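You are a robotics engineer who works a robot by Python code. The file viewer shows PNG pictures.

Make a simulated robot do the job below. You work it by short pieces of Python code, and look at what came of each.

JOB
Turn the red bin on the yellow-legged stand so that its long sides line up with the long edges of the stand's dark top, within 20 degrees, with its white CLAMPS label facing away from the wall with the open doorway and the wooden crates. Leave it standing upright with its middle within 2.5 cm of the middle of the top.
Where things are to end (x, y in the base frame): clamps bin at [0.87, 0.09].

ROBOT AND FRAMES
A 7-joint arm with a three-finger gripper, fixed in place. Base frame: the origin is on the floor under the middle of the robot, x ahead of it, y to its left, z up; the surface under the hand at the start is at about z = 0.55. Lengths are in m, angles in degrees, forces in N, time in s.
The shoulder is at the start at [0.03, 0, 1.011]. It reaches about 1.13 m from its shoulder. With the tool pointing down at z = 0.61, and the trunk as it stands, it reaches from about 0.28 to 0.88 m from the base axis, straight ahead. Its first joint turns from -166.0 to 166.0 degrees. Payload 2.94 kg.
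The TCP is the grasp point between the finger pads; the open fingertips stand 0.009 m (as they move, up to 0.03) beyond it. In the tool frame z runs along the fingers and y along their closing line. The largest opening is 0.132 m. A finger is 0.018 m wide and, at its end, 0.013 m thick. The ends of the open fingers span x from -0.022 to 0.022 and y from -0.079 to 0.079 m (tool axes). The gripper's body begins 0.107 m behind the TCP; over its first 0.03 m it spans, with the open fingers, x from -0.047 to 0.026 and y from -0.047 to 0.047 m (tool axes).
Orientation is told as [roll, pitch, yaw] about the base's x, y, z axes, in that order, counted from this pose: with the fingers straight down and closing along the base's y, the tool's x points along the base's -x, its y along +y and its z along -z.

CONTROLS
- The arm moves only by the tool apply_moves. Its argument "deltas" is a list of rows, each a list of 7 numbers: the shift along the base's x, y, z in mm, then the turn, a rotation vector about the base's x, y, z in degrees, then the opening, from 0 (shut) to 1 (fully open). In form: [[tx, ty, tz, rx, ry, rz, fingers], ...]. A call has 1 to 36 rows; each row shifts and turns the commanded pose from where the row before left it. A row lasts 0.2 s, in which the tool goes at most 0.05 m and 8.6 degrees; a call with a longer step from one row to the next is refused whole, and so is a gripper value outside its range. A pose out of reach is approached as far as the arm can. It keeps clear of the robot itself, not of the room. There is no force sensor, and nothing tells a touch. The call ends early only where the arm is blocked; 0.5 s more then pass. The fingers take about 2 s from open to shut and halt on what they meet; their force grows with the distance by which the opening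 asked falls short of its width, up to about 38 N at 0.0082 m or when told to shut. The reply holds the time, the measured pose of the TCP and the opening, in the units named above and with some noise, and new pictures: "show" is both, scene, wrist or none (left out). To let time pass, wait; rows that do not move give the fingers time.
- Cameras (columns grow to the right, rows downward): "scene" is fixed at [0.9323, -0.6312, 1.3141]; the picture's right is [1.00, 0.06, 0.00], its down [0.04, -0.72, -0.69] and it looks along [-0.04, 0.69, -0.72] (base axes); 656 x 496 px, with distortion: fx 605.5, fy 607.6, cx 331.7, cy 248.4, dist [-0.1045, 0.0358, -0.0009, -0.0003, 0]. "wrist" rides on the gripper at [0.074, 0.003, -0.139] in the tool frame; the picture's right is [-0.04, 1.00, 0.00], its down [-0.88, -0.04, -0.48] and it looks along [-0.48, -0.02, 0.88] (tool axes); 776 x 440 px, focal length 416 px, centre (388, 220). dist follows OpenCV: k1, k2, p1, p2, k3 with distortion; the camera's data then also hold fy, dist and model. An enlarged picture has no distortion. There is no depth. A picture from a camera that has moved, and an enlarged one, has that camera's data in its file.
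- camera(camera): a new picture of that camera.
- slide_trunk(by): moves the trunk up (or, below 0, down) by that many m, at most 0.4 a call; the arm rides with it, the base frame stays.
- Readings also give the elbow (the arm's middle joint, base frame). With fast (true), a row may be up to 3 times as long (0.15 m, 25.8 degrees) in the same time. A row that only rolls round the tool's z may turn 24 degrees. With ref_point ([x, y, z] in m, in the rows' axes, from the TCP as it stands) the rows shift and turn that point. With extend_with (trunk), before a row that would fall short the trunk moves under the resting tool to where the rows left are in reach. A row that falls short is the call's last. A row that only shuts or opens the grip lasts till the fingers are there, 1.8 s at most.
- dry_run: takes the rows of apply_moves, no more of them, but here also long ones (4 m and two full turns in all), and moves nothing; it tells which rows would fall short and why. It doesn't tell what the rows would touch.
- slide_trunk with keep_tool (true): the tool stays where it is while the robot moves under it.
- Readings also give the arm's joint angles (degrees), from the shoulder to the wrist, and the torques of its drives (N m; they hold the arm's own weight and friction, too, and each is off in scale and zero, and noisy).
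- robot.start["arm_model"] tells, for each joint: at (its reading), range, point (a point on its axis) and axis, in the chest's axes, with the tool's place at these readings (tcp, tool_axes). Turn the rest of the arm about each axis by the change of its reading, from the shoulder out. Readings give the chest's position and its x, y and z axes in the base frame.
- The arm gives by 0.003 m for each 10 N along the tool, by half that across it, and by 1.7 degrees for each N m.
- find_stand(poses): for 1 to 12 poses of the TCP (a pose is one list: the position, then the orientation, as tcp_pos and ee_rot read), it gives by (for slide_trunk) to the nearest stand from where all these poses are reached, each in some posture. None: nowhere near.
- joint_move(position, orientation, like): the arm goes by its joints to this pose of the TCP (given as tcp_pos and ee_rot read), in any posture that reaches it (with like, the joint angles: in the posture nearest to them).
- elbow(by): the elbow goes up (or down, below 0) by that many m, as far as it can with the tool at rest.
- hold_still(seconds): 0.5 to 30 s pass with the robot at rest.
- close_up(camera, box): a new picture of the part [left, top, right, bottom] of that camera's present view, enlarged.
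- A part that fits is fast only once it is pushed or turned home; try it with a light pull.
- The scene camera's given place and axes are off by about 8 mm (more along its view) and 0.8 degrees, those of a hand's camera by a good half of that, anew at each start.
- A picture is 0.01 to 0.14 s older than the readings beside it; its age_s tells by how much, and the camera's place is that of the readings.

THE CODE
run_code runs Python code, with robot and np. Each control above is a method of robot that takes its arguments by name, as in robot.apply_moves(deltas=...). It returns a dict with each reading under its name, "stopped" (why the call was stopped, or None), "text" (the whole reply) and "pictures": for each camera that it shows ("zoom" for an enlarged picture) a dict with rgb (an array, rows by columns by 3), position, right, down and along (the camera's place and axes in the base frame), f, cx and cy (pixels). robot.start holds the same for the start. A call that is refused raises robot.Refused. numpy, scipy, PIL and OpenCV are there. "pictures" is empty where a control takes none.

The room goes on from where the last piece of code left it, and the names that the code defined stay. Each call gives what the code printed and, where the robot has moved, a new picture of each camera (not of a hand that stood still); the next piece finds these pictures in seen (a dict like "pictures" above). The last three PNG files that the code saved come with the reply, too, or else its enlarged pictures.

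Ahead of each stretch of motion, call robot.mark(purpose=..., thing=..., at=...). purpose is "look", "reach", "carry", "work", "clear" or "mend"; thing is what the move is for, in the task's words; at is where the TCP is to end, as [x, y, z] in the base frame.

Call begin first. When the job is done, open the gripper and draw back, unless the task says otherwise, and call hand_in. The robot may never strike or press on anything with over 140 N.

Request:
begin()

```text
The code runs in /workdir/runs/start0.
clock: 0.0
tcp_pos: [0.6734, 0.09, 0.8176]
ee_rot: [-0.1, 0.2, 0.0]
gripper_width: 0.1319
joint angles: [-8.0, 27.4, 22.1, 80.4, 0.0, 49.9, 8.0]
joint torques: [-1.31, -30.19, -14.1, -6.79, 0.13, 0.08, 0.02]
elbow: [0.3261, 0.0421, 1.3239]
trunk travel left (down, up): [-0.075, 0.465]
chest position: [0.0044, 0.0014, 1.0095]
chest axes: [[1.0, -0.0002, -0.0055], [0.0002, 1.0, -0.0016], [0.0055, 0.0016, 1.0]]
at 0 s; pictures: scene, wrist
```

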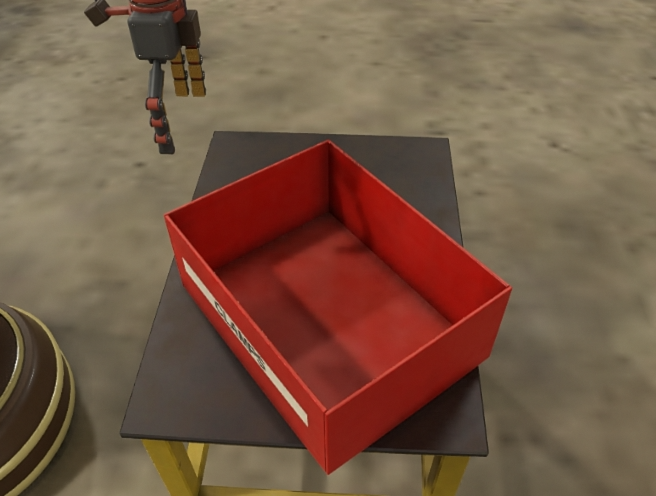

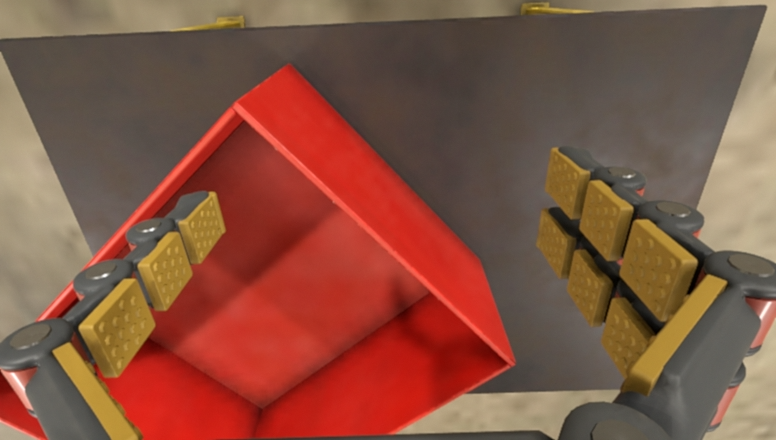

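```python
import pprint
s=robot.start
for k,v in s.items():
    if k=='pictures':
        for c,p in v.items():
            print(c,{a:(b if a!='rgb' else b.shape) for a,b in p.items()})
    else:
        print(k, v)
from PIL import Image
for c,p in s['pictures'].items():
    im=Image.fromarray(p['rgb']); im.resize((im.width*2,im.height*2),Image.LANCZOS).save(f'{c}0.png')
```

```text
stopped None
text clock: 0.0
tcp_pos: [0.6734, 0.09, 0.8176]
ee_rot: [-0.1, 0.2, 0.0]
gripper_width: 0.1319
joint angles: [-8.0, 27.4, 22.1, 80.4, 0.0, 49.9, 8.0]
joint torques: [-1.31, -30.19, -14.1, -6.79, 0.13, 0.08, 0.02]
elbow: [0.3261, 0.0421, 1.3239]
trunk travel left (down, up): [-0.075, 0.465]
chest position: [0.0044, 0.0014, 1.0095]
chest axes: [[1.0, -0.0002, -0.0055], [0.0002, 1.0, -0.0016], [0.0055, 0.0016, 1.0]]
clock 0.0
tcp_pos [0.6734, 0.09, 0.8176]
ee_rot [-0.1, 0.2, 0.0]
gripper_width 0.1319
joint angles [-8.0, 27.4, 22.1, 80.4, 0.0, 49.9, 8.0]
joint torques [-1.31, -30.19, -14.1, -6.79, 0.13, 0.08, 0.02]
elbow [0.3261, 0.0421, 1.3239]
trunk travel left (down, up) [-0.075, 0.465]
chest position [0.0044, 0.0014, 1.0095]
chest axes [[1.0, -0.0002, -0.0055], [0.0002, 1.0, -0.0016], [0.0055, 0.0016, 1.0]]
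scene {'position': array([ 0.9323, -0.6312,  1.3141]), 'right': array([0.9983, 0.0575, 0.    ]), 'down': array([ 0.0416, -0.7227, -0.6899]), 'along': array([-0.0397,  0.6888, -0.7239]), 'f': 605.5, 'cx': 331.7, 'cy': 248.4, 'fy': 607.6, 'dist': array([-0.1045,  0.0358, -0.0009, -0.0003,  0.    ]), 'model': 'radial', 'age_s': 0.06, 'rgb': (496, 656, 3)}
wrist {'position': array([0.5987, 0.095 , 0.9576]), 'right': array([ 0.0429,  0.999 , -0.0015]), 'down': array([ 0.8791, -0.0371,  0.4752]), 'along': array([ 0.4747, -0.0217, -0.8799]), 'f': 416.3, 'cx': 388.0, 'cy': 220.0, 'age_s': 0.025, 'rgb': (440, 776, 3)}
arm_model {'at': [-8.02, 27.39, 22.13, 80.35, 0.0, 49.87, 8.03], 'range': [[-164.0, 164.0], [-84.0, 118.0], [-26.0, 95.0], [2.0, 147.0], [-164.0, 164.0], [-115.0, 115.0], [-172.0, 172.0]], 'point': [[0.0254, -0.0014, -0.1768], [0.0244, -0.0016, 0.0012], [0.1252, 0.0124, 0.2003], [0.3197, 0.0397, 0.315], [0.4468, 0.0577, 0.2629], [0.6611, 0.088, 0.0842], [0.6618, 0.0882, 0.0142]], 'axis': [[0.0055, 0.0016, -1.0], [-0.1396, 0.9902, 0.0008], [-0.1396, 0.9902, 0.0008], [-0.1396, 0.9902, 0.0008], [0.7635, 0.1082, -0.6367], [-0.1396, 0.9902, 0.0008], [0.01, 0.0022, -0.9999]], 'slides': [False, False, False, False, False, False, False], 'tcp': [0.6638, 0.0886, -0.1838], 'tool_axes': [[-1.0, 0.0002, -0.01], [0.0002, 1.0, 0.0022], [0.01, 0.0022, -0.9999]]}
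at 0 s; pictures: scene0.png, wrist0.png
```

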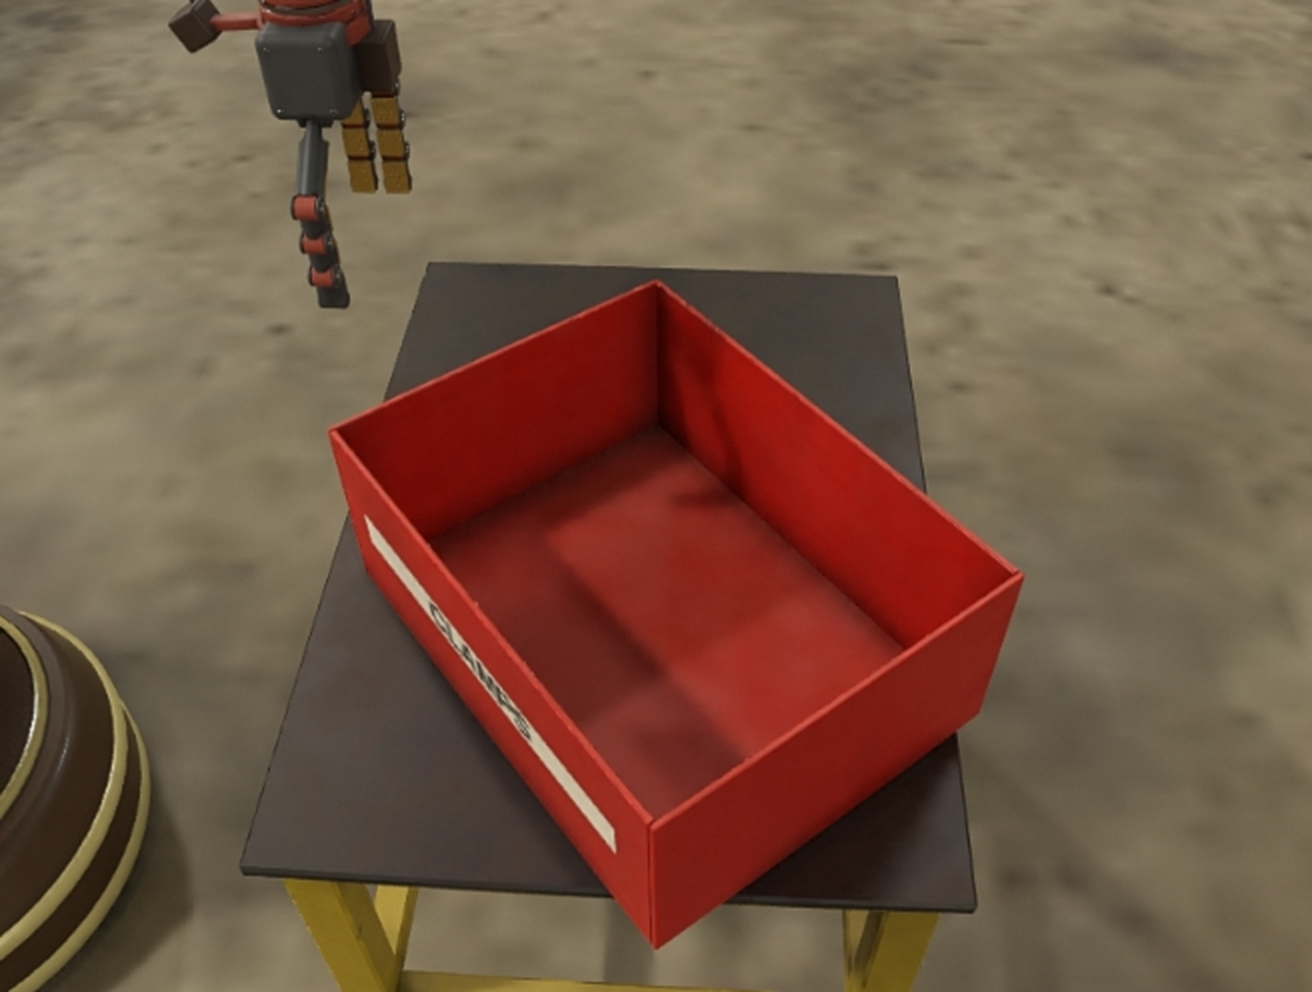

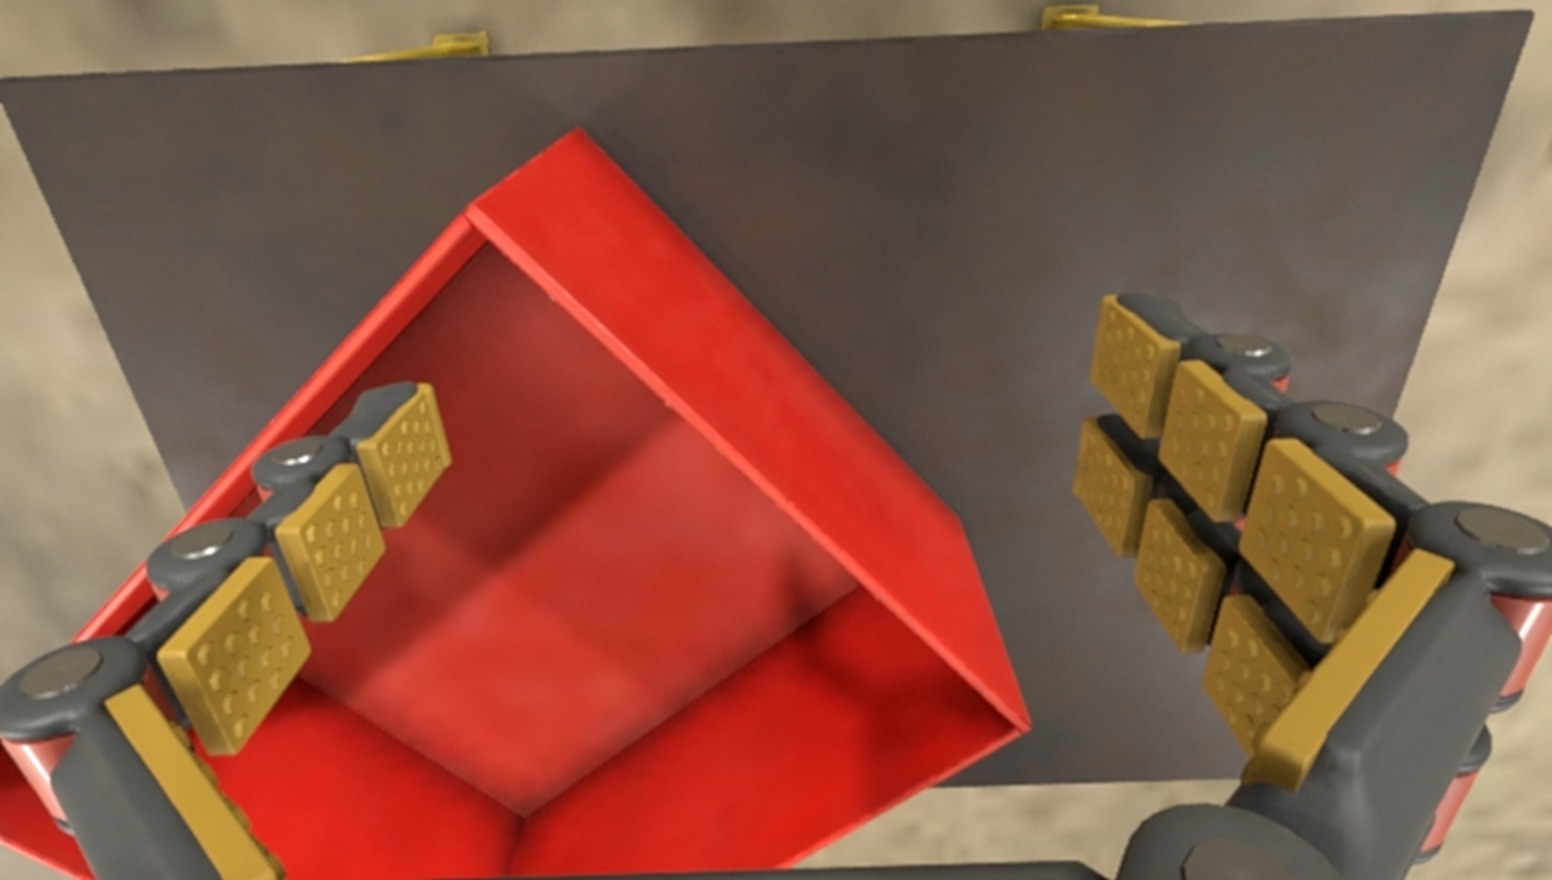

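```python
import cv2
def ray(p,u,v):
    if 'dist' in p and p['dist'] is not None:
        K=np.array([[p['f'],0,p['cx']],[0,p.get('fy',p['f']),p['cy']],[0,0,1]])
        x,y=cv2.undistortPoints(np.array([[[u,v]]],float),K,np.array(p['dist'],float))[0,0]
    else:
        x=(u-p['cx'])/p['f'];y=(v-p['cy'])/p['f']
    d=np.array(p['along'])+x*np.array(p['right'])+y*np.array(p['down'])
    return np.array(p['position']),d/np.linalg.norm(d)
def onz(p,u,v,z):
    o,d=ray(p,u,v);return o+d*(z-o[2])/d[2]
def tri(*rs):
    A=np.zeros((3,3));b=np.zeros(3)
    for o,d in rs:
        M=np.eye(3)-np.outer(d,d);A+=M;b+=M@o
    x=np.linalg.solve(A,b)
    return x,[np.linalg.norm(np.cross(x-o,d)) for o,d in rs]
def proj(p,X):
    X=np.array(X)-np.array(p['position'])
    x=X@p['right']/(X@p['along']);y=X@p['down']/(X@p['along'])
    if 'dist' in p and p['dist'] is not None:
        k1,k2,p1,p2,k3=p['dist'];r=x*x+y*y
        x,y=x*(1+k1*r+k2*r*r)+2*p1*x*y+p2*(r+2*x*x),y*(1+k1*r+k2*r*r)+p1*(r+2*y*y)+2*p2*x*y
    return np.array([x*p['f']+p['cx'],y*p.get('fy',p['f'])+p['cy']])
S=s['pictures']['scene'];W=s['pictures']['wrist']
np.set_printoptions(precision=4,suppress=True)
h=lambda u,v:(u/2-.25,v/2-.25)
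print('rim left',tri(ray(S,*h(331,431)),ray(W,*h(470,207))))
print('rim far',tri(ray(S,*h(657,281)),ray(W,*h(1030,729))))
print('top near-left',tri(ray(S,*h(241,868)),ray(W,*h(-5,80))))
print('top far-left',tri(ray(S,*h(428,263)),ray(W,*h(1533,11))))
print('bot left',tri(ray(S,*h(366,570)),ray(W,*h(579,127))))
for n,uv in dict(nl=(241,868),fl=(428,263),fr=(897,277),nr=(976,907)).items(): print(n,onz(S,*h(*uv),0.55))
for z in (0.68,0.70,0.72):
  print(z,[onz(S,*h(*uv),z) for uv in [(331,431),(657,281),(1023,574),(653,827)]])
print([onz(S,*h(*uv),0.55) for uv in [(366,570),(657,949),(980,713)]])
z=robot.close_up(camera='scene',box=[100,100,540,496])
Image.fromarray(z['pictures']['zoom']['rgb']).save('z.png')
```

```text
rim left (array([0.6507, 0.0006, 0.7062]), [np.float64(0.0007804780407138165), np.float64(0.0007804780407135953)])
rim far (array([0.8781, 0.1909, 0.7076]), [np.float64(0.0021310097317840527), np.float64(0.0021310097317841273)])
top near-left (array([ 0.6184, -0.2671,  0.542 ]), [np.float64(0.0010170822868825612), np.float64(0.0010170822868825603)])
top far-left (array([0.6202, 0.4158, 0.5586]), [np.float64(0.0002278587284974124), np.float64(0.00022785872849723834)])
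bot left (array([0.6491, 0.    , 0.549 ]), [np.float64(0.0012103801390982132), np.float64(0.0012103801390981675)])
nl [ 0.6206 -0.2711  0.55  ]
fl [0.6167 0.428  0.55  ]
fr [1.1192 0.4317 0.55  ]
nr [ 1.1207 -0.2692  0.55  ]
0.68 [array([0.6378, 0.0274, 0.68  ]), array([0.8765, 0.2316, 0.68  ]), array([ 1.1486, -0.0863,  0.68  ]), array([ 0.9063, -0.2904,  0.68  ])]
0.7 [array([0.6471, 0.0067, 0.7   ]), array([0.8783, 0.2044, 0.7   ]), array([ 1.1418, -0.1035,  0.7   ]), array([ 0.9072, -0.3011,  0.7   ])]
0.72 [array([ 0.6564, -0.0141,  0.72  ]), array([0.8801, 0.1772, 0.72  ]), array([ 1.1349, -0.1207,  0.72  ]), array([ 0.908 , -0.3119,  0.72  ])]
[array([ 0.6484, -0.0013,  0.55  ]), array([ 0.9092, -0.3085,  0.55  ]), array([ 1.1407, -0.1136,  0.55  ])]
at 0 s; pictures: z.png
```

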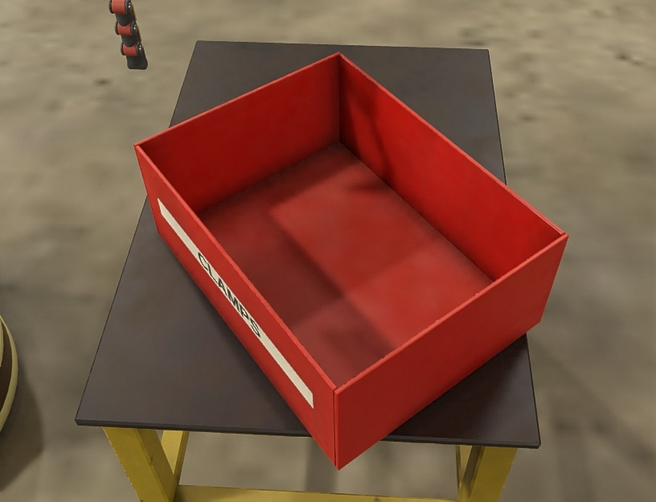

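```python
from scipy.spatial.transform import Rotation as Rot
def prof(n):
    t=np.linspace(0,1,n+1); return 0.5*(3*t**2-2*t**3)+0.5*t
def rows_line(dp,rv,n,g):
    w=np.diff(prof(n))
    gs=np.full(n,g) if np.isscalar(g) else g[0]+(g[1]-g[0])*np.linspace(0,1,n+1)[1:]
    return [[*(np.array(dp)*1000*a),*(np.array(rv)*a),float(q)] for a,q in zip(w,gs)]
rows=rows_line([0.085,0.0,0.02],[0,-42,0],7,1.0)
print(robot.dry_run(deltas=rows)['text'])
robot.mark(purpose='look',thing='wall with the open doorway and the wooden crates',at=[0.758,0.09,0.838])
r=robot.apply_moves(deltas=rows,show='both')
print(r['text'])
W1=r['pictures']['wrist'];S1=r['pictures']['scene']
Image.fromarray(W1['rgb']).rotate(180).resize((1552,880),Image.LANCZOS).save('w1.png')
```

```text
every row is in reach
clock: 2.0
tcp_pos: [0.7569, 0.0924, 0.8371]
ee_rot: [0.2, -41.6, -0.1]
gripper_width: 0.1319
joint angles: [-9.3, 1.5, 62.0, 70.3, -52.2, 7.6, 59.0]
joint torques: [-1.62, -25.31, -15.45, -7.89, -0.08, -0.95, 0.14]
elbow: [0.2516, 0.0344, 1.2943]
joints allow a turn about the tool's z of: [140.0, -320.0]
trunk travel left (down, up): [-0.075, 0.465]
chest position: [0.0039, 0.0013, 1.0095]
chest axes: [[1.0, 0.0, -0.0049], [0.0, 1.0, -0.0016], [0.0049, 0.0016, 1.0]]
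at 2 s; pictures: scene, wrist, w1.png
```

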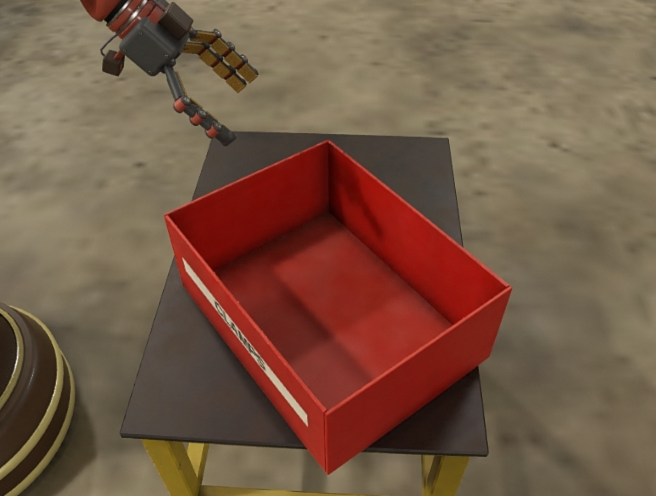

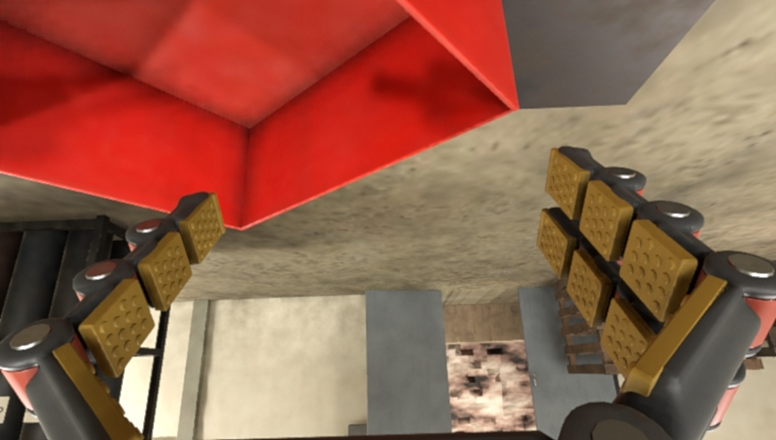

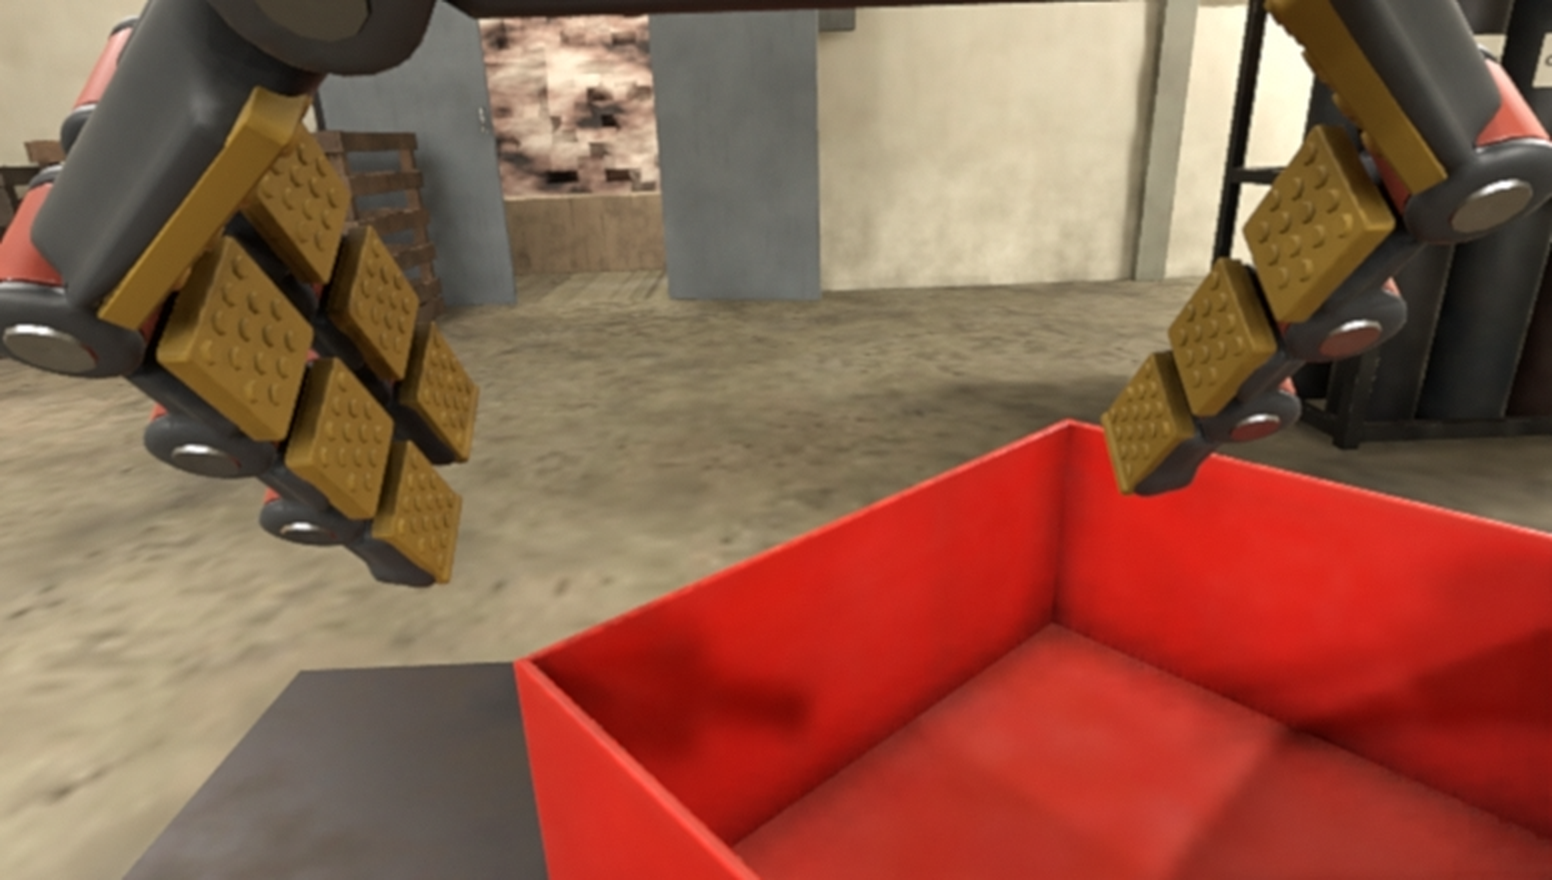

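```python
from scipy.optimize import least_squares
def corners(cx,cy,th,L,Wd,z):
    # th: 0 when the label faces -x ; order A(-x,+y) B(+x,+y) C(+x,-y) D(-x,-y)
    R=Rot.from_euler('z',th,degrees=True).as_matrix()
    return [R@np.array([a*Wd/2,b*L/2,0])+[cx,cy,z] for a,b in [(-1,1),(1,1),(1,-1),(-1,-1)]]
f=lambda u,v:(775-(u/2-.25),439-(v/2-.25))
obs=[('S','rim',0,h(330,431)),('S','rim',1,h(657,280)),('S','rim',2,h(1024,574)),('S','rim',3,h(653,828)),
('S','bot',0,h(366,570)),('S','bot',3,h(657,949)),('S','bot',2,h(980,713)),
('S','top',3,h(241,868)),('S','top',0,h(428,263)),('S','top',1,h(897,277)),('S','top',2,h(976,907)),
('W','rim',0,h(470,206)),('W','rim',1,h(1031,729)),('W','bot',0,h(579,127)),('W','bot',1,h(960,518)),('W','top',0,h(1533,11)),
('W1','rim',1,f(516,661)),('W1','rim',2,f(1070,419)),('W1','top',1,f(301,671))]
def adj(p,d,local=False):
    q=dict(p);M=np.array([p['right'],p['down'],p['along']]).T
    M2=M@Rot.from_rotvec(np.radians(d[3:])).as_matrix()
    q['position']=np.array(p['position'])+M@d[:3];q['right'],q['down'],q['along']=M2.T
    return q
def res(x):
    cams={'S':adj(S,x[12:18]),'W':adj(W,x[18:24]),'W1':adj(W1,x[18:24])}
    P={'rim':corners(*x[:5],x[5]+x[6]),'bot':corners(*x[:5],x[6]),'top':corners(*x[7:12],x[6])}
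    e=[proj(cams[c],P[k][i])-uv for c,k,i,uv in obs]
    return np.r_[np.concatenate(e)/1.0,x[12:15]/.006,x[15:18]/.6,x[18:21]/.003,x[21:24]/.35,(x[6]-.55)/.005]
x0=np.r_[.894,-.055,40,.4,.3,.157,.55,.87,.08,0,.7,.5,np.zeros(12)]
o=least_squares(res,x0);X=o.x
print('bin',X[:7],'top',X[7:12]);print(X[12:18],X[18:]);print(np.round(o.fun,1))
Sc=adj(S,X[12:18])
print(corners(*X[:5],X[5]+X[6]))
# friction moment about candidate grips along a screw path
c0=X[:2];th0=X[2];c1=np.array([.87,.087])
R2=lambda a:Rot.from_euler('z',a,degrees=True).as_matrix()[:2,:2]
pole=np.linalg.solve(np.eye(2)-R2(-th0),c1-R2(-th0)@c0);print('pole',pole)
pl=R2(-th0)@(pole-c0)
for name,pts in dict(corn=np.array([[a*.15,b*.2] for a in(-1,1) for b in (-1,1)]),uni=np.array([[a,b] for a in np.linspace(-.14,.14,10) for b in np.linspace(-.19,.19,10)])).items():
    v=np.c_[(pts-pl)[:,1],-(pts-pl)[:,0]];v/=np.linalg.norm(v,axis=1)[:,None]
    F=v.mean(0);print(name,'F',F)
    for g in [(-.15,-.1),(-.15,-.05),(-.15,0),(-.15,.05),(-.15,.1),(-.1,.2),(-.05,.2),(0,.2)]:
        d=pts-g;print(g,round((d[:,0]*v[:,1]-d[:,1]*v[:,0]).mean(),3),end='; ')
    print()
z=robot.close_up(camera='scene',box=[150,190,290,330]);Image.fromarray(z['pictures']['zoom']['rgb']).save('z.png')
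z=robot.close_up(camera='wrist',box=[330,240,700,440]);Image.fromarray(z['pictures']['zoom']['rgb']).rotate(180).save('z2.png')
```

```text
bin [ 0.8929 -0.0586 39.5884  0.4012  0.2994  0.1598  0.5492] top [ 0.8686  0.0794 -0.2613  0.699   0.4987]
[-0.0014  0.0037  0.0033  0.1322  0.047   0.5847] [-0.      0.0003 -0.0059 -0.2064  0.0881  0.2413]
[-0.6 -1.2 -0.  -0.3 -0.1  0.6  0.3  0.5  1.2  0.2 -0.2 -0.1 -0.8  0.2
 -0.2  0.4  0.8  0.4 -0.5 -0.3  0.1 -0.5 -0.3 -0.1 -0.4  0.3  0.   0.1
 -0.9  1.   0.3 -0.1  0.9 -0.7  0.8  0.2 -0.6 -0.1 -0.2  0.6  0.5  0.2
  0.1  1.  -0.   0.1 -2.  -0.6  0.3  0.7 -0.2]
[array([0.6497, 0.0006, 0.709 ]), array([0.8804, 0.1914, 0.709 ]), array([ 1.1361, -0.1178,  0.709 ]), array([ 0.9053, -0.3086,  0.709 ])]
pole [1.0837 0.046 ]
corn F [0.0476 0.5942]
(-0.15, -0.1) -0.1; (-0.15, -0.05) -0.098; (-0.15, 0) -0.095; (-0.15, 0.05) -0.093; (-0.15, 0.1) -0.091; (-0.1, 0.2) -0.116; (-0.05, 0.2) -0.145; (0, 0.2) -0.175; 
uni F [0.1385 0.8404]
(-0.15, -0.1) 0.047; (-0.15, -0.05) 0.054; (-0.15, 0) 0.06; (-0.15, 0.05) 0.067; (-0.15, 0.1) 0.074; (-0.1, 0.2) 0.046; (-0.05, 0.2) 0.004; (0, 0.2) -0.038;
at 2 s; pictures: z.png, z2.png
```

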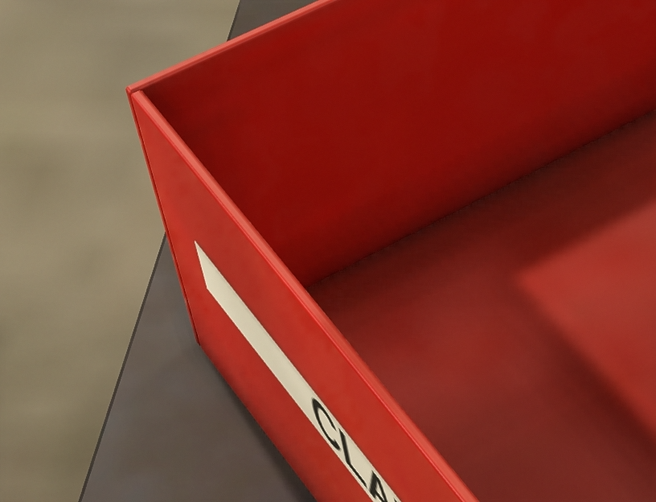

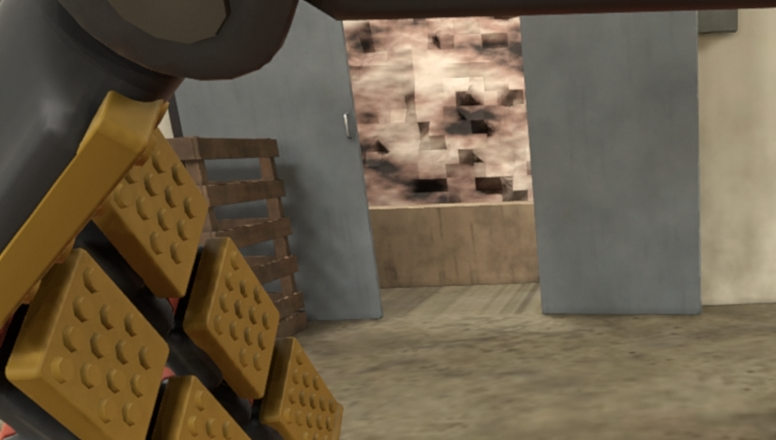

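```python
def pose(r): return np.array(r['tcp_pos']),Rot.from_euler('xyz',r['ee_rot'],degrees=True)
def rows_from(Ps,Rs,gs):
    return [[*((Ps[i+1]-Ps[i])*1000),*(Rs[i+1]*Rs[i].inv()).as_rotvec(degrees=True),float(gs[i+1])] for i in range(len(Ps)-1)]
gl=np.array([-.1472,0.0])
G=c0+R2(th0)@gl;print(G)
p0,R0=pose(r);R1=Rot.from_euler('z',th0-90,degrees=True)
p1=np.r_[G,0.765];pc=np.r_[G+[-0.005,0.02],0.84]
n=11;t=prof(n)
Ps=[(1-a)**2*p0+2*a*(1-a)*pc+a*a*p1 for a in t]
rv=(R1*R0.inv()).as_rotvec()
Rs=[Rot.from_rotvec(rv*a)*R0 for a in t]
rows=rows_from(Ps,Rs,np.linspace(1,.45,n+1))
print(np.round(rows,1))
d=robot.dry_run(deltas=rows);print(d['text'])
if 'every row is in reach' in d['text']:
    robot.mark(purpose='reach',thing='red clamps bin',at=[*G,0.674])
    r=robot.apply_moves(deltas=rows,show='both');print(r['text'])
```

```text
[ 0.7794 -0.1524]
[[  2.  -25.    0.1   1.    2.2  -2.7   1. ]
 [  2.5 -31.8  -0.7   1.4   3.   -3.7   0.9]
 [  2.8 -35.   -2.1   1.7   3.6  -4.5   0.8]
 [  2.9 -35.   -3.9   1.9   4.1  -5.    0.8]
 [  2.8 -32.3  -6.1   2.    4.3  -5.3   0.8]
 [  2.6 -27.8  -8.2   2.1   4.4  -5.5   0.7]
 [  2.2 -22.1 -10.    2.    4.3  -5.3   0.6]
 [  1.8 -16.1 -11.1   1.9   4.1  -5.    0.6]
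 [  1.4 -10.6 -11.3   1.7   3.6  -4.5   0.6]
 [  1.   -6.1 -10.5   1.4   3.   -3.7   0.5]
 [  0.6  -3.   -8.3   1.    2.2  -2.7   0.4]]
every row is in reach
clock: 5.5
tcp_pos: [0.7806, -0.1541, 0.7657]
ee_rot: [-0.4, -0.5, -50.2]
gripper_width: 0.0593
joint angles: [11.5, 50.0, 11.2, 61.1, -0.6, 57.2, 39.1]
joint torques: [-1.24, -37.48, -15.49, -7.9, 0.1, 0.16, -0.04]
elbow: [0.4093, -0.0747, 1.2276]
joints allow a turn about the tool's z of: [130.0, -210.0]
trunk travel left (down, up): [-0.075, 0.465]
chest position: [0.0067, -0.0011, 1.0109]
chest axes: [[1.0, 0.0, -0.0066], [0.0, 1.0, 0.0003], [0.0066, -0.0003, 1.0]]
at 5 s; pictures: scene, wrist
```

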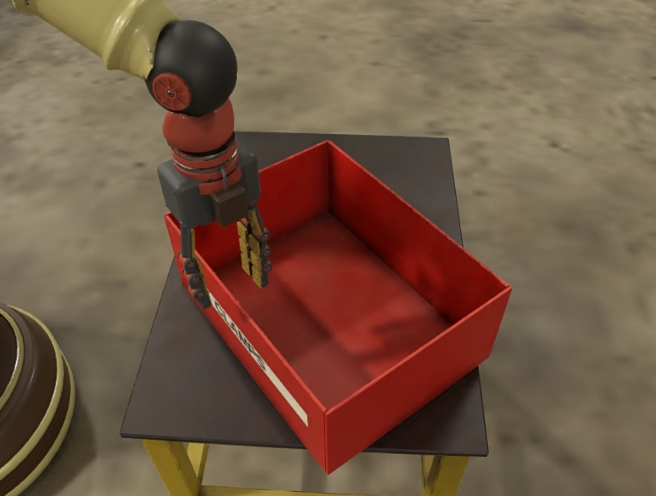

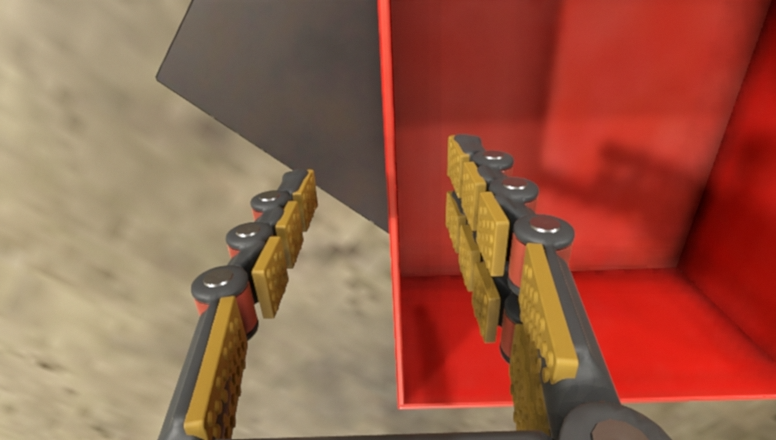

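```python
W2=r['pictures']['wrist'];W2c=adj(W2,X[18:24])
p,Rm=pose(r)
for cam in (W2,W2c):
    pts=[onz(cam,u,v,0.709) for u,v in [(383,5),(391,200),(400.5,405)]]
    print([R2(-th0)@(q[:2]-G) for q in pts])
print(R2(-th0)@(p[:2]-G))
print(onz(W2c,156,78,0.549))
```

```text
[array([-0.0006,  0.0683]), array([-0.0007, -0.0227]), array([-0.0001, -0.1856])]
[array([0.0001, 0.07  ]), array([-0.0003, -0.0236]), array([-0.0002, -0.1921])]
[-0.0002 -0.0021]
[ 0.6169 -0.2618  0.549 ]
at 5 s; pictures: none, as the robot has not moved
```

```python
pg=np.r_[G,0.674]
rows=rows_line([0,0,pg[2]-p[2]],[0,0,0],5,(.45,.3))+[[0,0,0,0,0,0,0.0],[0,0,0,0,0,0,0.0]]
robot.mark(purpose='reach',thing='red clamps bin',at=list(pg))
r=robot.apply_moves(deltas=rows,show='both');print(r['text'])
z=robot.close_up(camera='scene',box=[130,200,370,400]);Image.fromarray(z['pictures']['zoom']['rgb']).save('z.png')
```

```text
clock: 8.3
tcp_pos: [0.7801, -0.153, 0.6764]
ee_rot: [-0.1, -0.3, -50.2]
gripper_width: 0.0048
joint angles: [11.6, 55.9, 13.6, 59.0, -0.3, 50.9, 38.8]
joint torques: [1.89, -38.95, -15.05, -6.65, -0.37, 0.79, 0.08]
elbow: [0.4312, -0.0865, 1.1742]
joints allow a turn about the tool's z of: [130.0, -210.0]
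trunk travel left (down, up): [-0.075, 0.465]
chest position: [0.0068, 0.0003, 1.0095]
chest axes: [[1.0, 0.0001, -0.0072], [-0.0001, 1.0, 0.0001], [0.0072, -0.0001, 1.0]]
at 8 s; pictures: scene, wrist, z.png
```

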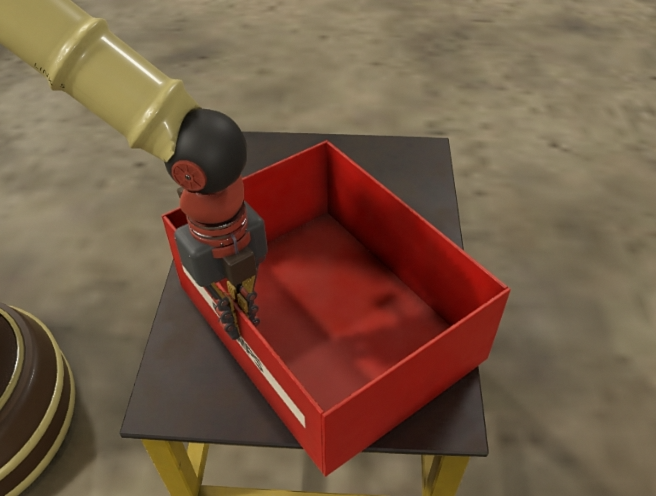

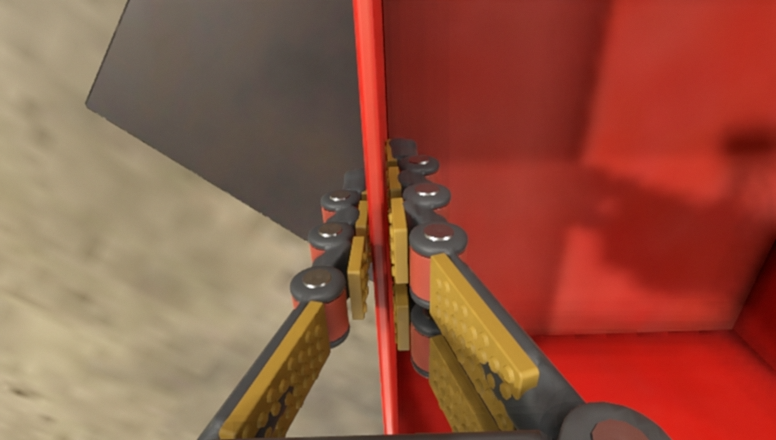

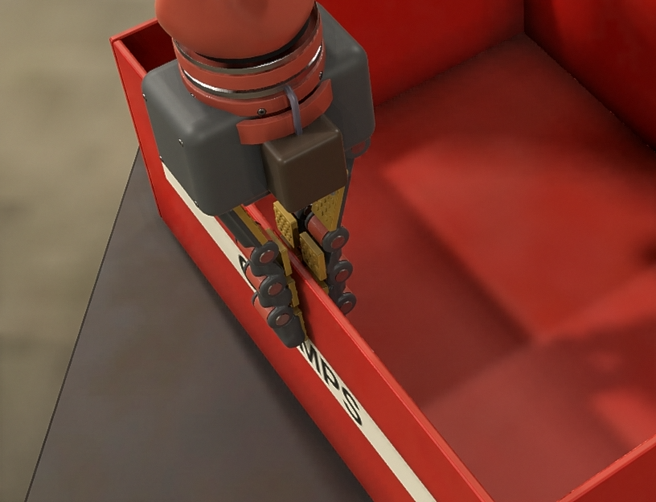

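```python
def fit_bin(cam,pts,x0):
    def e(x): return np.concatenate([proj(cam,corners(*x,X[3],X[4],X[6]+(X[5] if k=='rim' else 0))[i])-uv for k,i,uv in pts])
    o=least_squares(e,x0);return o.x,np.round(o.fun,1)
b,e=fit_bin(Sc,[('rim',0,(162.5,216)),('rim',1,(326,141)),('rim',2,(510,288.5)),('rim',3,(324,415.5)),('bot',3,(326,475.5))],X[:3]);print(b,e)
p,Rm=pose(r)
off=R2(-b[2])@(p[:2]-b[:2]);print(off)
c1=np.array([.87,.086])
n=16;t=prof(n)
Ps=[np.r_[b[:2]+(c1-b[:2])*a+R2(b[2]*(1-a))@off,p[2]+0.003*min(1,a*8)] for a in t]
Rs=[Rot.from_euler('z',-b[2]*a,degrees=True)*Rm for a in t]
rows=rows_from(Ps,Rs,np.zeros(n+1))
d=robot.dry_run(deltas=rows);print(d['text'],Ps[-1])
if 'every row is in reach' in d['text']:
    robot.mark(purpose='carry',thing='red clamps bin',at=list(Ps[-1]))
    r=robot.apply_moves(deltas=rows,show='both');print(r['text'])
    im=Image.fromarray(r['pictures']['scene']['rgb']);im.resize((1312,992),Image.LANCZOS).save('s2.png')
```

```text
[ 0.8902 -0.0609 39.662 ] [-0.6 -0.7  0.3 -0.8 -0.1 -0.   0.2  0.6  0.2  0.2]
[-0.1435 -0.0007]
every row is in reach [0.7265 0.0853 0.6794]
clock: 11.9
tcp_pos: [0.7267, 0.0849, 0.6772]
ee_rot: [-0.2, -0.7, -89.8]
gripper_width: 0.0048
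joint angles: [-7.0, 45.8, 19.8, 70.8, -0.8, 43.4, 97.5]
joint torques: [-1.46, -39.49, -16.39, -7.41, 0.05, -0.28, 0.21]
elbow: [0.408, 0.0438, 1.2225]
joints allow a turn about the tool's z of: [70.0, -270.0]
trunk travel left (down, up): [-0.075, 0.465]
chest position: [0.0079, 0.0023, 1.0105]
chest axes: [[1.0, -0.0001, -0.0071], [0.0001, 1.0, -0.002], [0.0071, 0.002, 1.0]]
at 12 s; pictures: scene, wrist, s2.png
```

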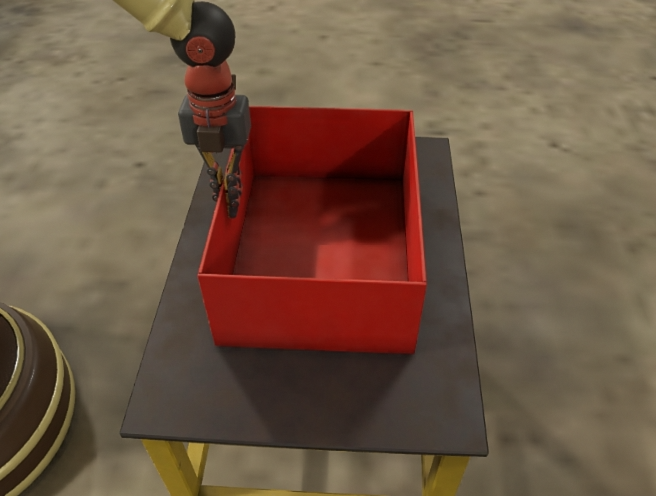

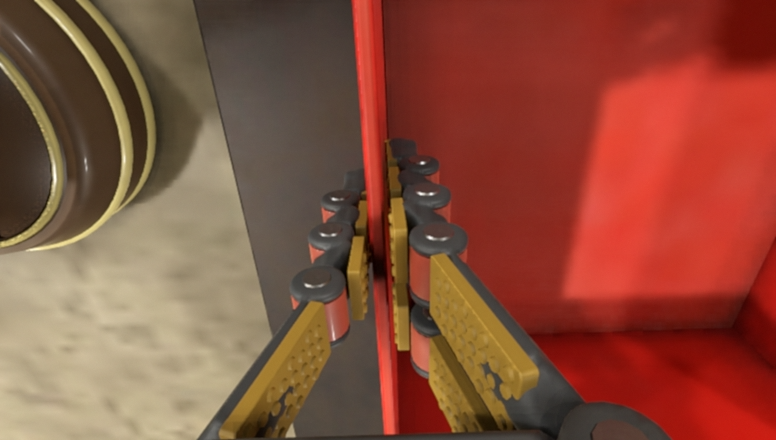

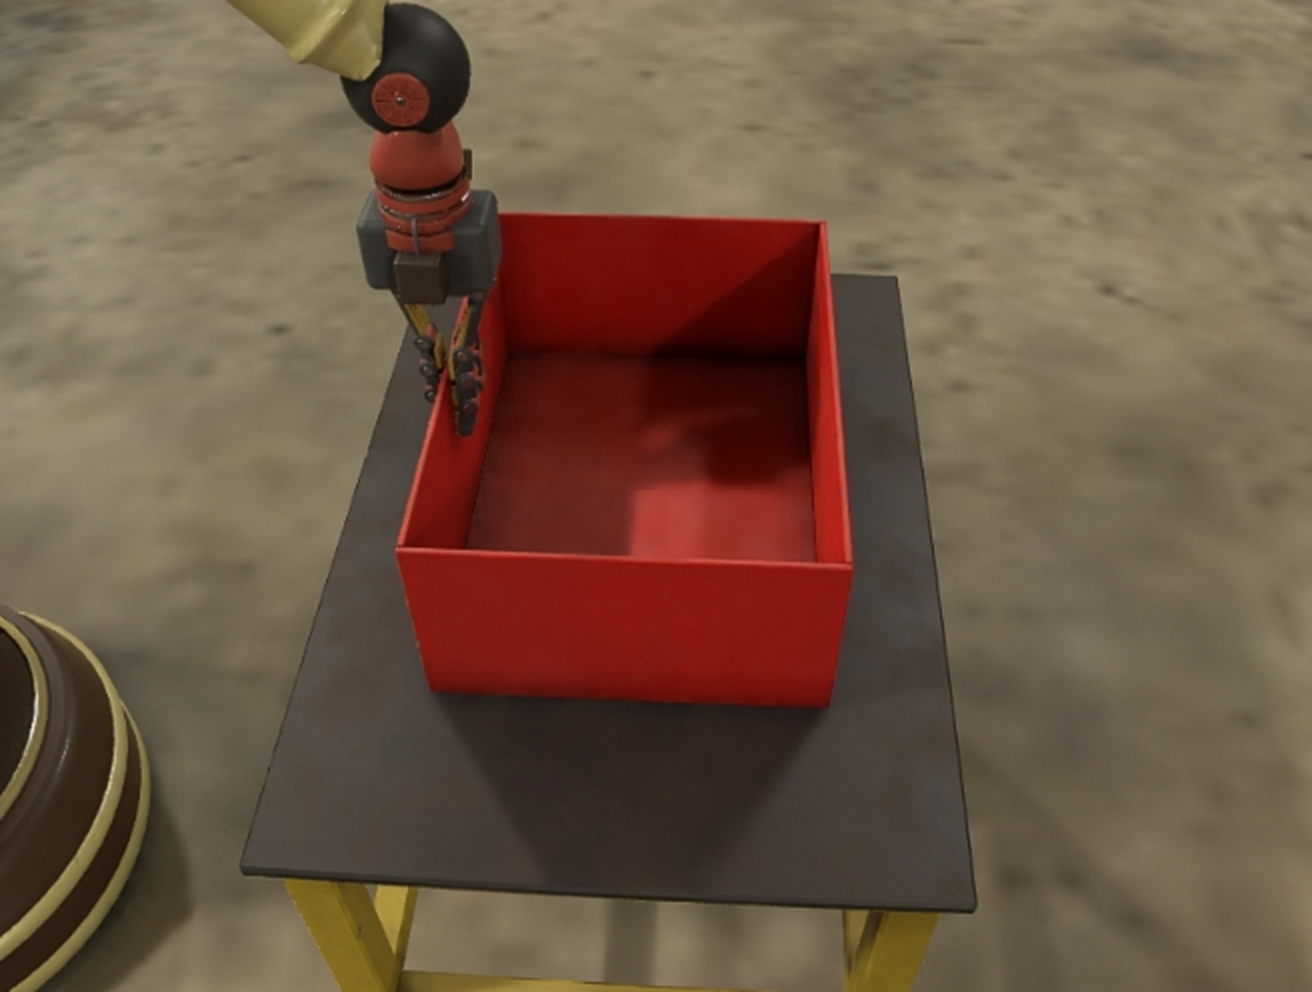

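```python
b,e=fit_bin(Sc,[('rim',1,h(826,221)),('rim',2,h(853,567)),('rim',3,h(397,548)),('bot',3,h(431,690)),('bot',2,h(829,707))],[.87,.086,0]);print(b,e)
print('to measured top middle',b[:2]-X[7:9],'to given',b[:2]-[.87,.09],'angle',b[2]-X[9])
```

```text
[ 0.875   0.0859 -0.2919] [ 0.4 -0.4 -0.8  0.1  0.1  1.1  0.8 -0.4 -0.3 -0.4]
to measured top middle [0.0065 0.0065] to given [ 0.005  -0.0041] angle -0.03055540508945942
at 12 s; pictures: none, as the robot has not moved
```

```python
p,Rm=pose(r)
n=7;t=prof(n)
p1=p+[-0.05,0,0.17];pc=p+[0,0,0.15]
Ps=[(1-a)**2*p+2*a*(1-a)*pc+a*a*p1 for a in t]
rows=[[0,0,0,0,0,0,0.4]]+rows_from(Ps,[Rm]*(n+1),np.linspace(.4,1,n+1))
print(np.round(rows,1))
d=robot.dry_run(deltas=rows);print(d['text'])
if 'every row is in reach' in d['text']:
    robot.mark(purpose='clear',thing='red clamps bin',at=list(p1))
    r=robot.apply_moves(deltas=rows,show='both');print(r['text'])
    im=Image.fromarray(r['pictures']['scene']['rgb']);im.resize((1312,992),Image.LANCZOS).save('s3.png')
```

```text
[[  0.    0.    0.    0.    0.    0.    0.4]
 [ -0.5   0.   28.5   0.    0.    0.    0.5]
 [ -2.4   0.   36.5   0.    0.    0.    0.6]
 [ -5.5   0.   36.4   0.    0.    0.    0.7]
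 [ -8.9   0.   30.2   0.    0.    0.    0.7]
 [-11.4   0.   21.1   0.    0.    0.    0.8]
 [-11.8   0.   12.    0.    0.    0.    0.9]
 [ -9.4   0.    5.2   0.    0.    0.    1. ]]
every row is in reach
clock: 15.6
tcp_pos: [0.6769, 0.0852, 0.8502]
ee_rot: [-0.1, -0.5, -89.8]
gripper_width: 0.1321
joint angles: [-7.6, 27.5, 17.9, 81.4, -0.6, 53.1, 97.8]
joint torques: [-1.28, -29.99, -13.9, -7.57, 0.04, -0.01, 0.01]
elbow: [0.3182, 0.0396, 1.3379]
joints allow a turn about the tool's z of: [70.0, -270.0]
trunk travel left (down, up): [-0.075, 0.465]
chest position: [0.0066, 0.0009, 1.0103]
chest axes: [[1.0, 0.0, -0.0055], [0.0, 1.0, -0.0016], [0.0055, 0.0016, 1.0]]
at 16 s; pictures: scene, wrist, s3.png
```

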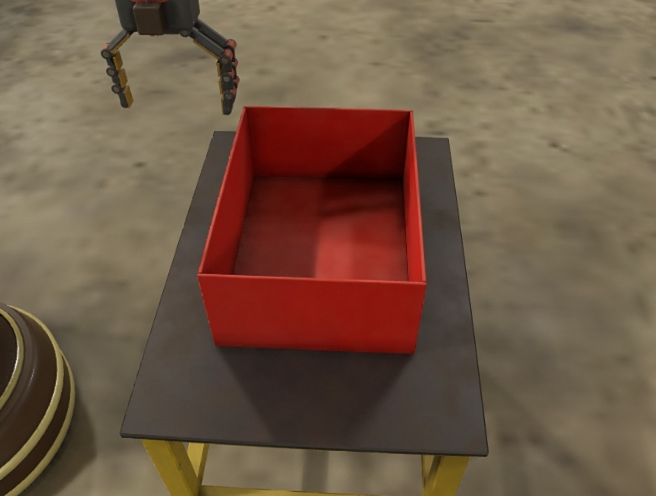

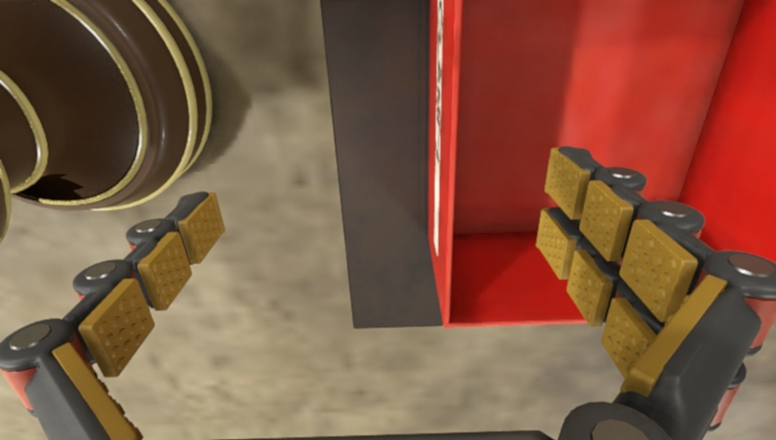

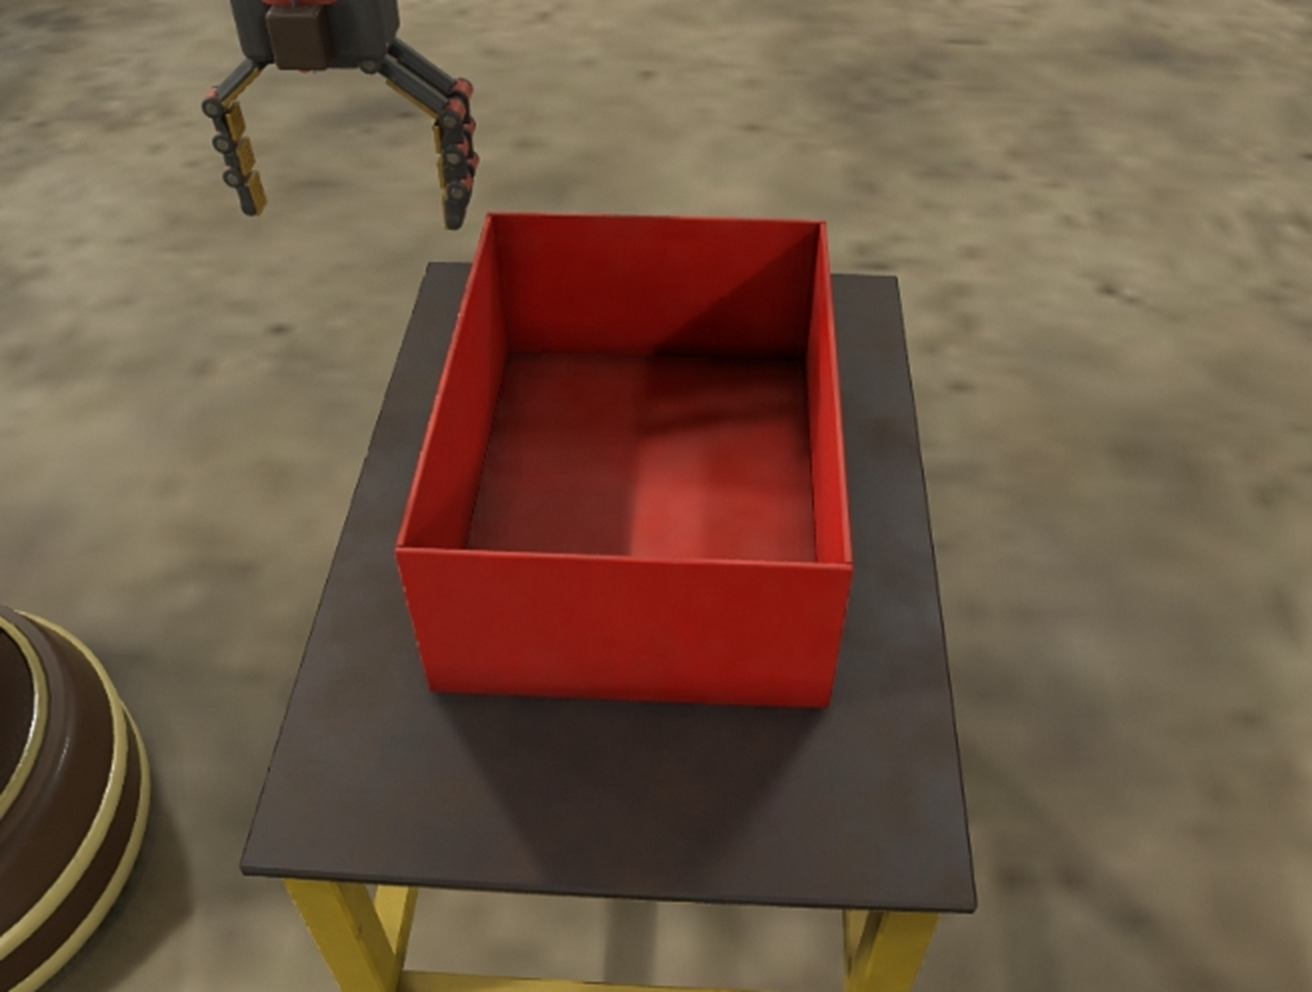

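Request:
hand_in()

```text
Handed in.
```

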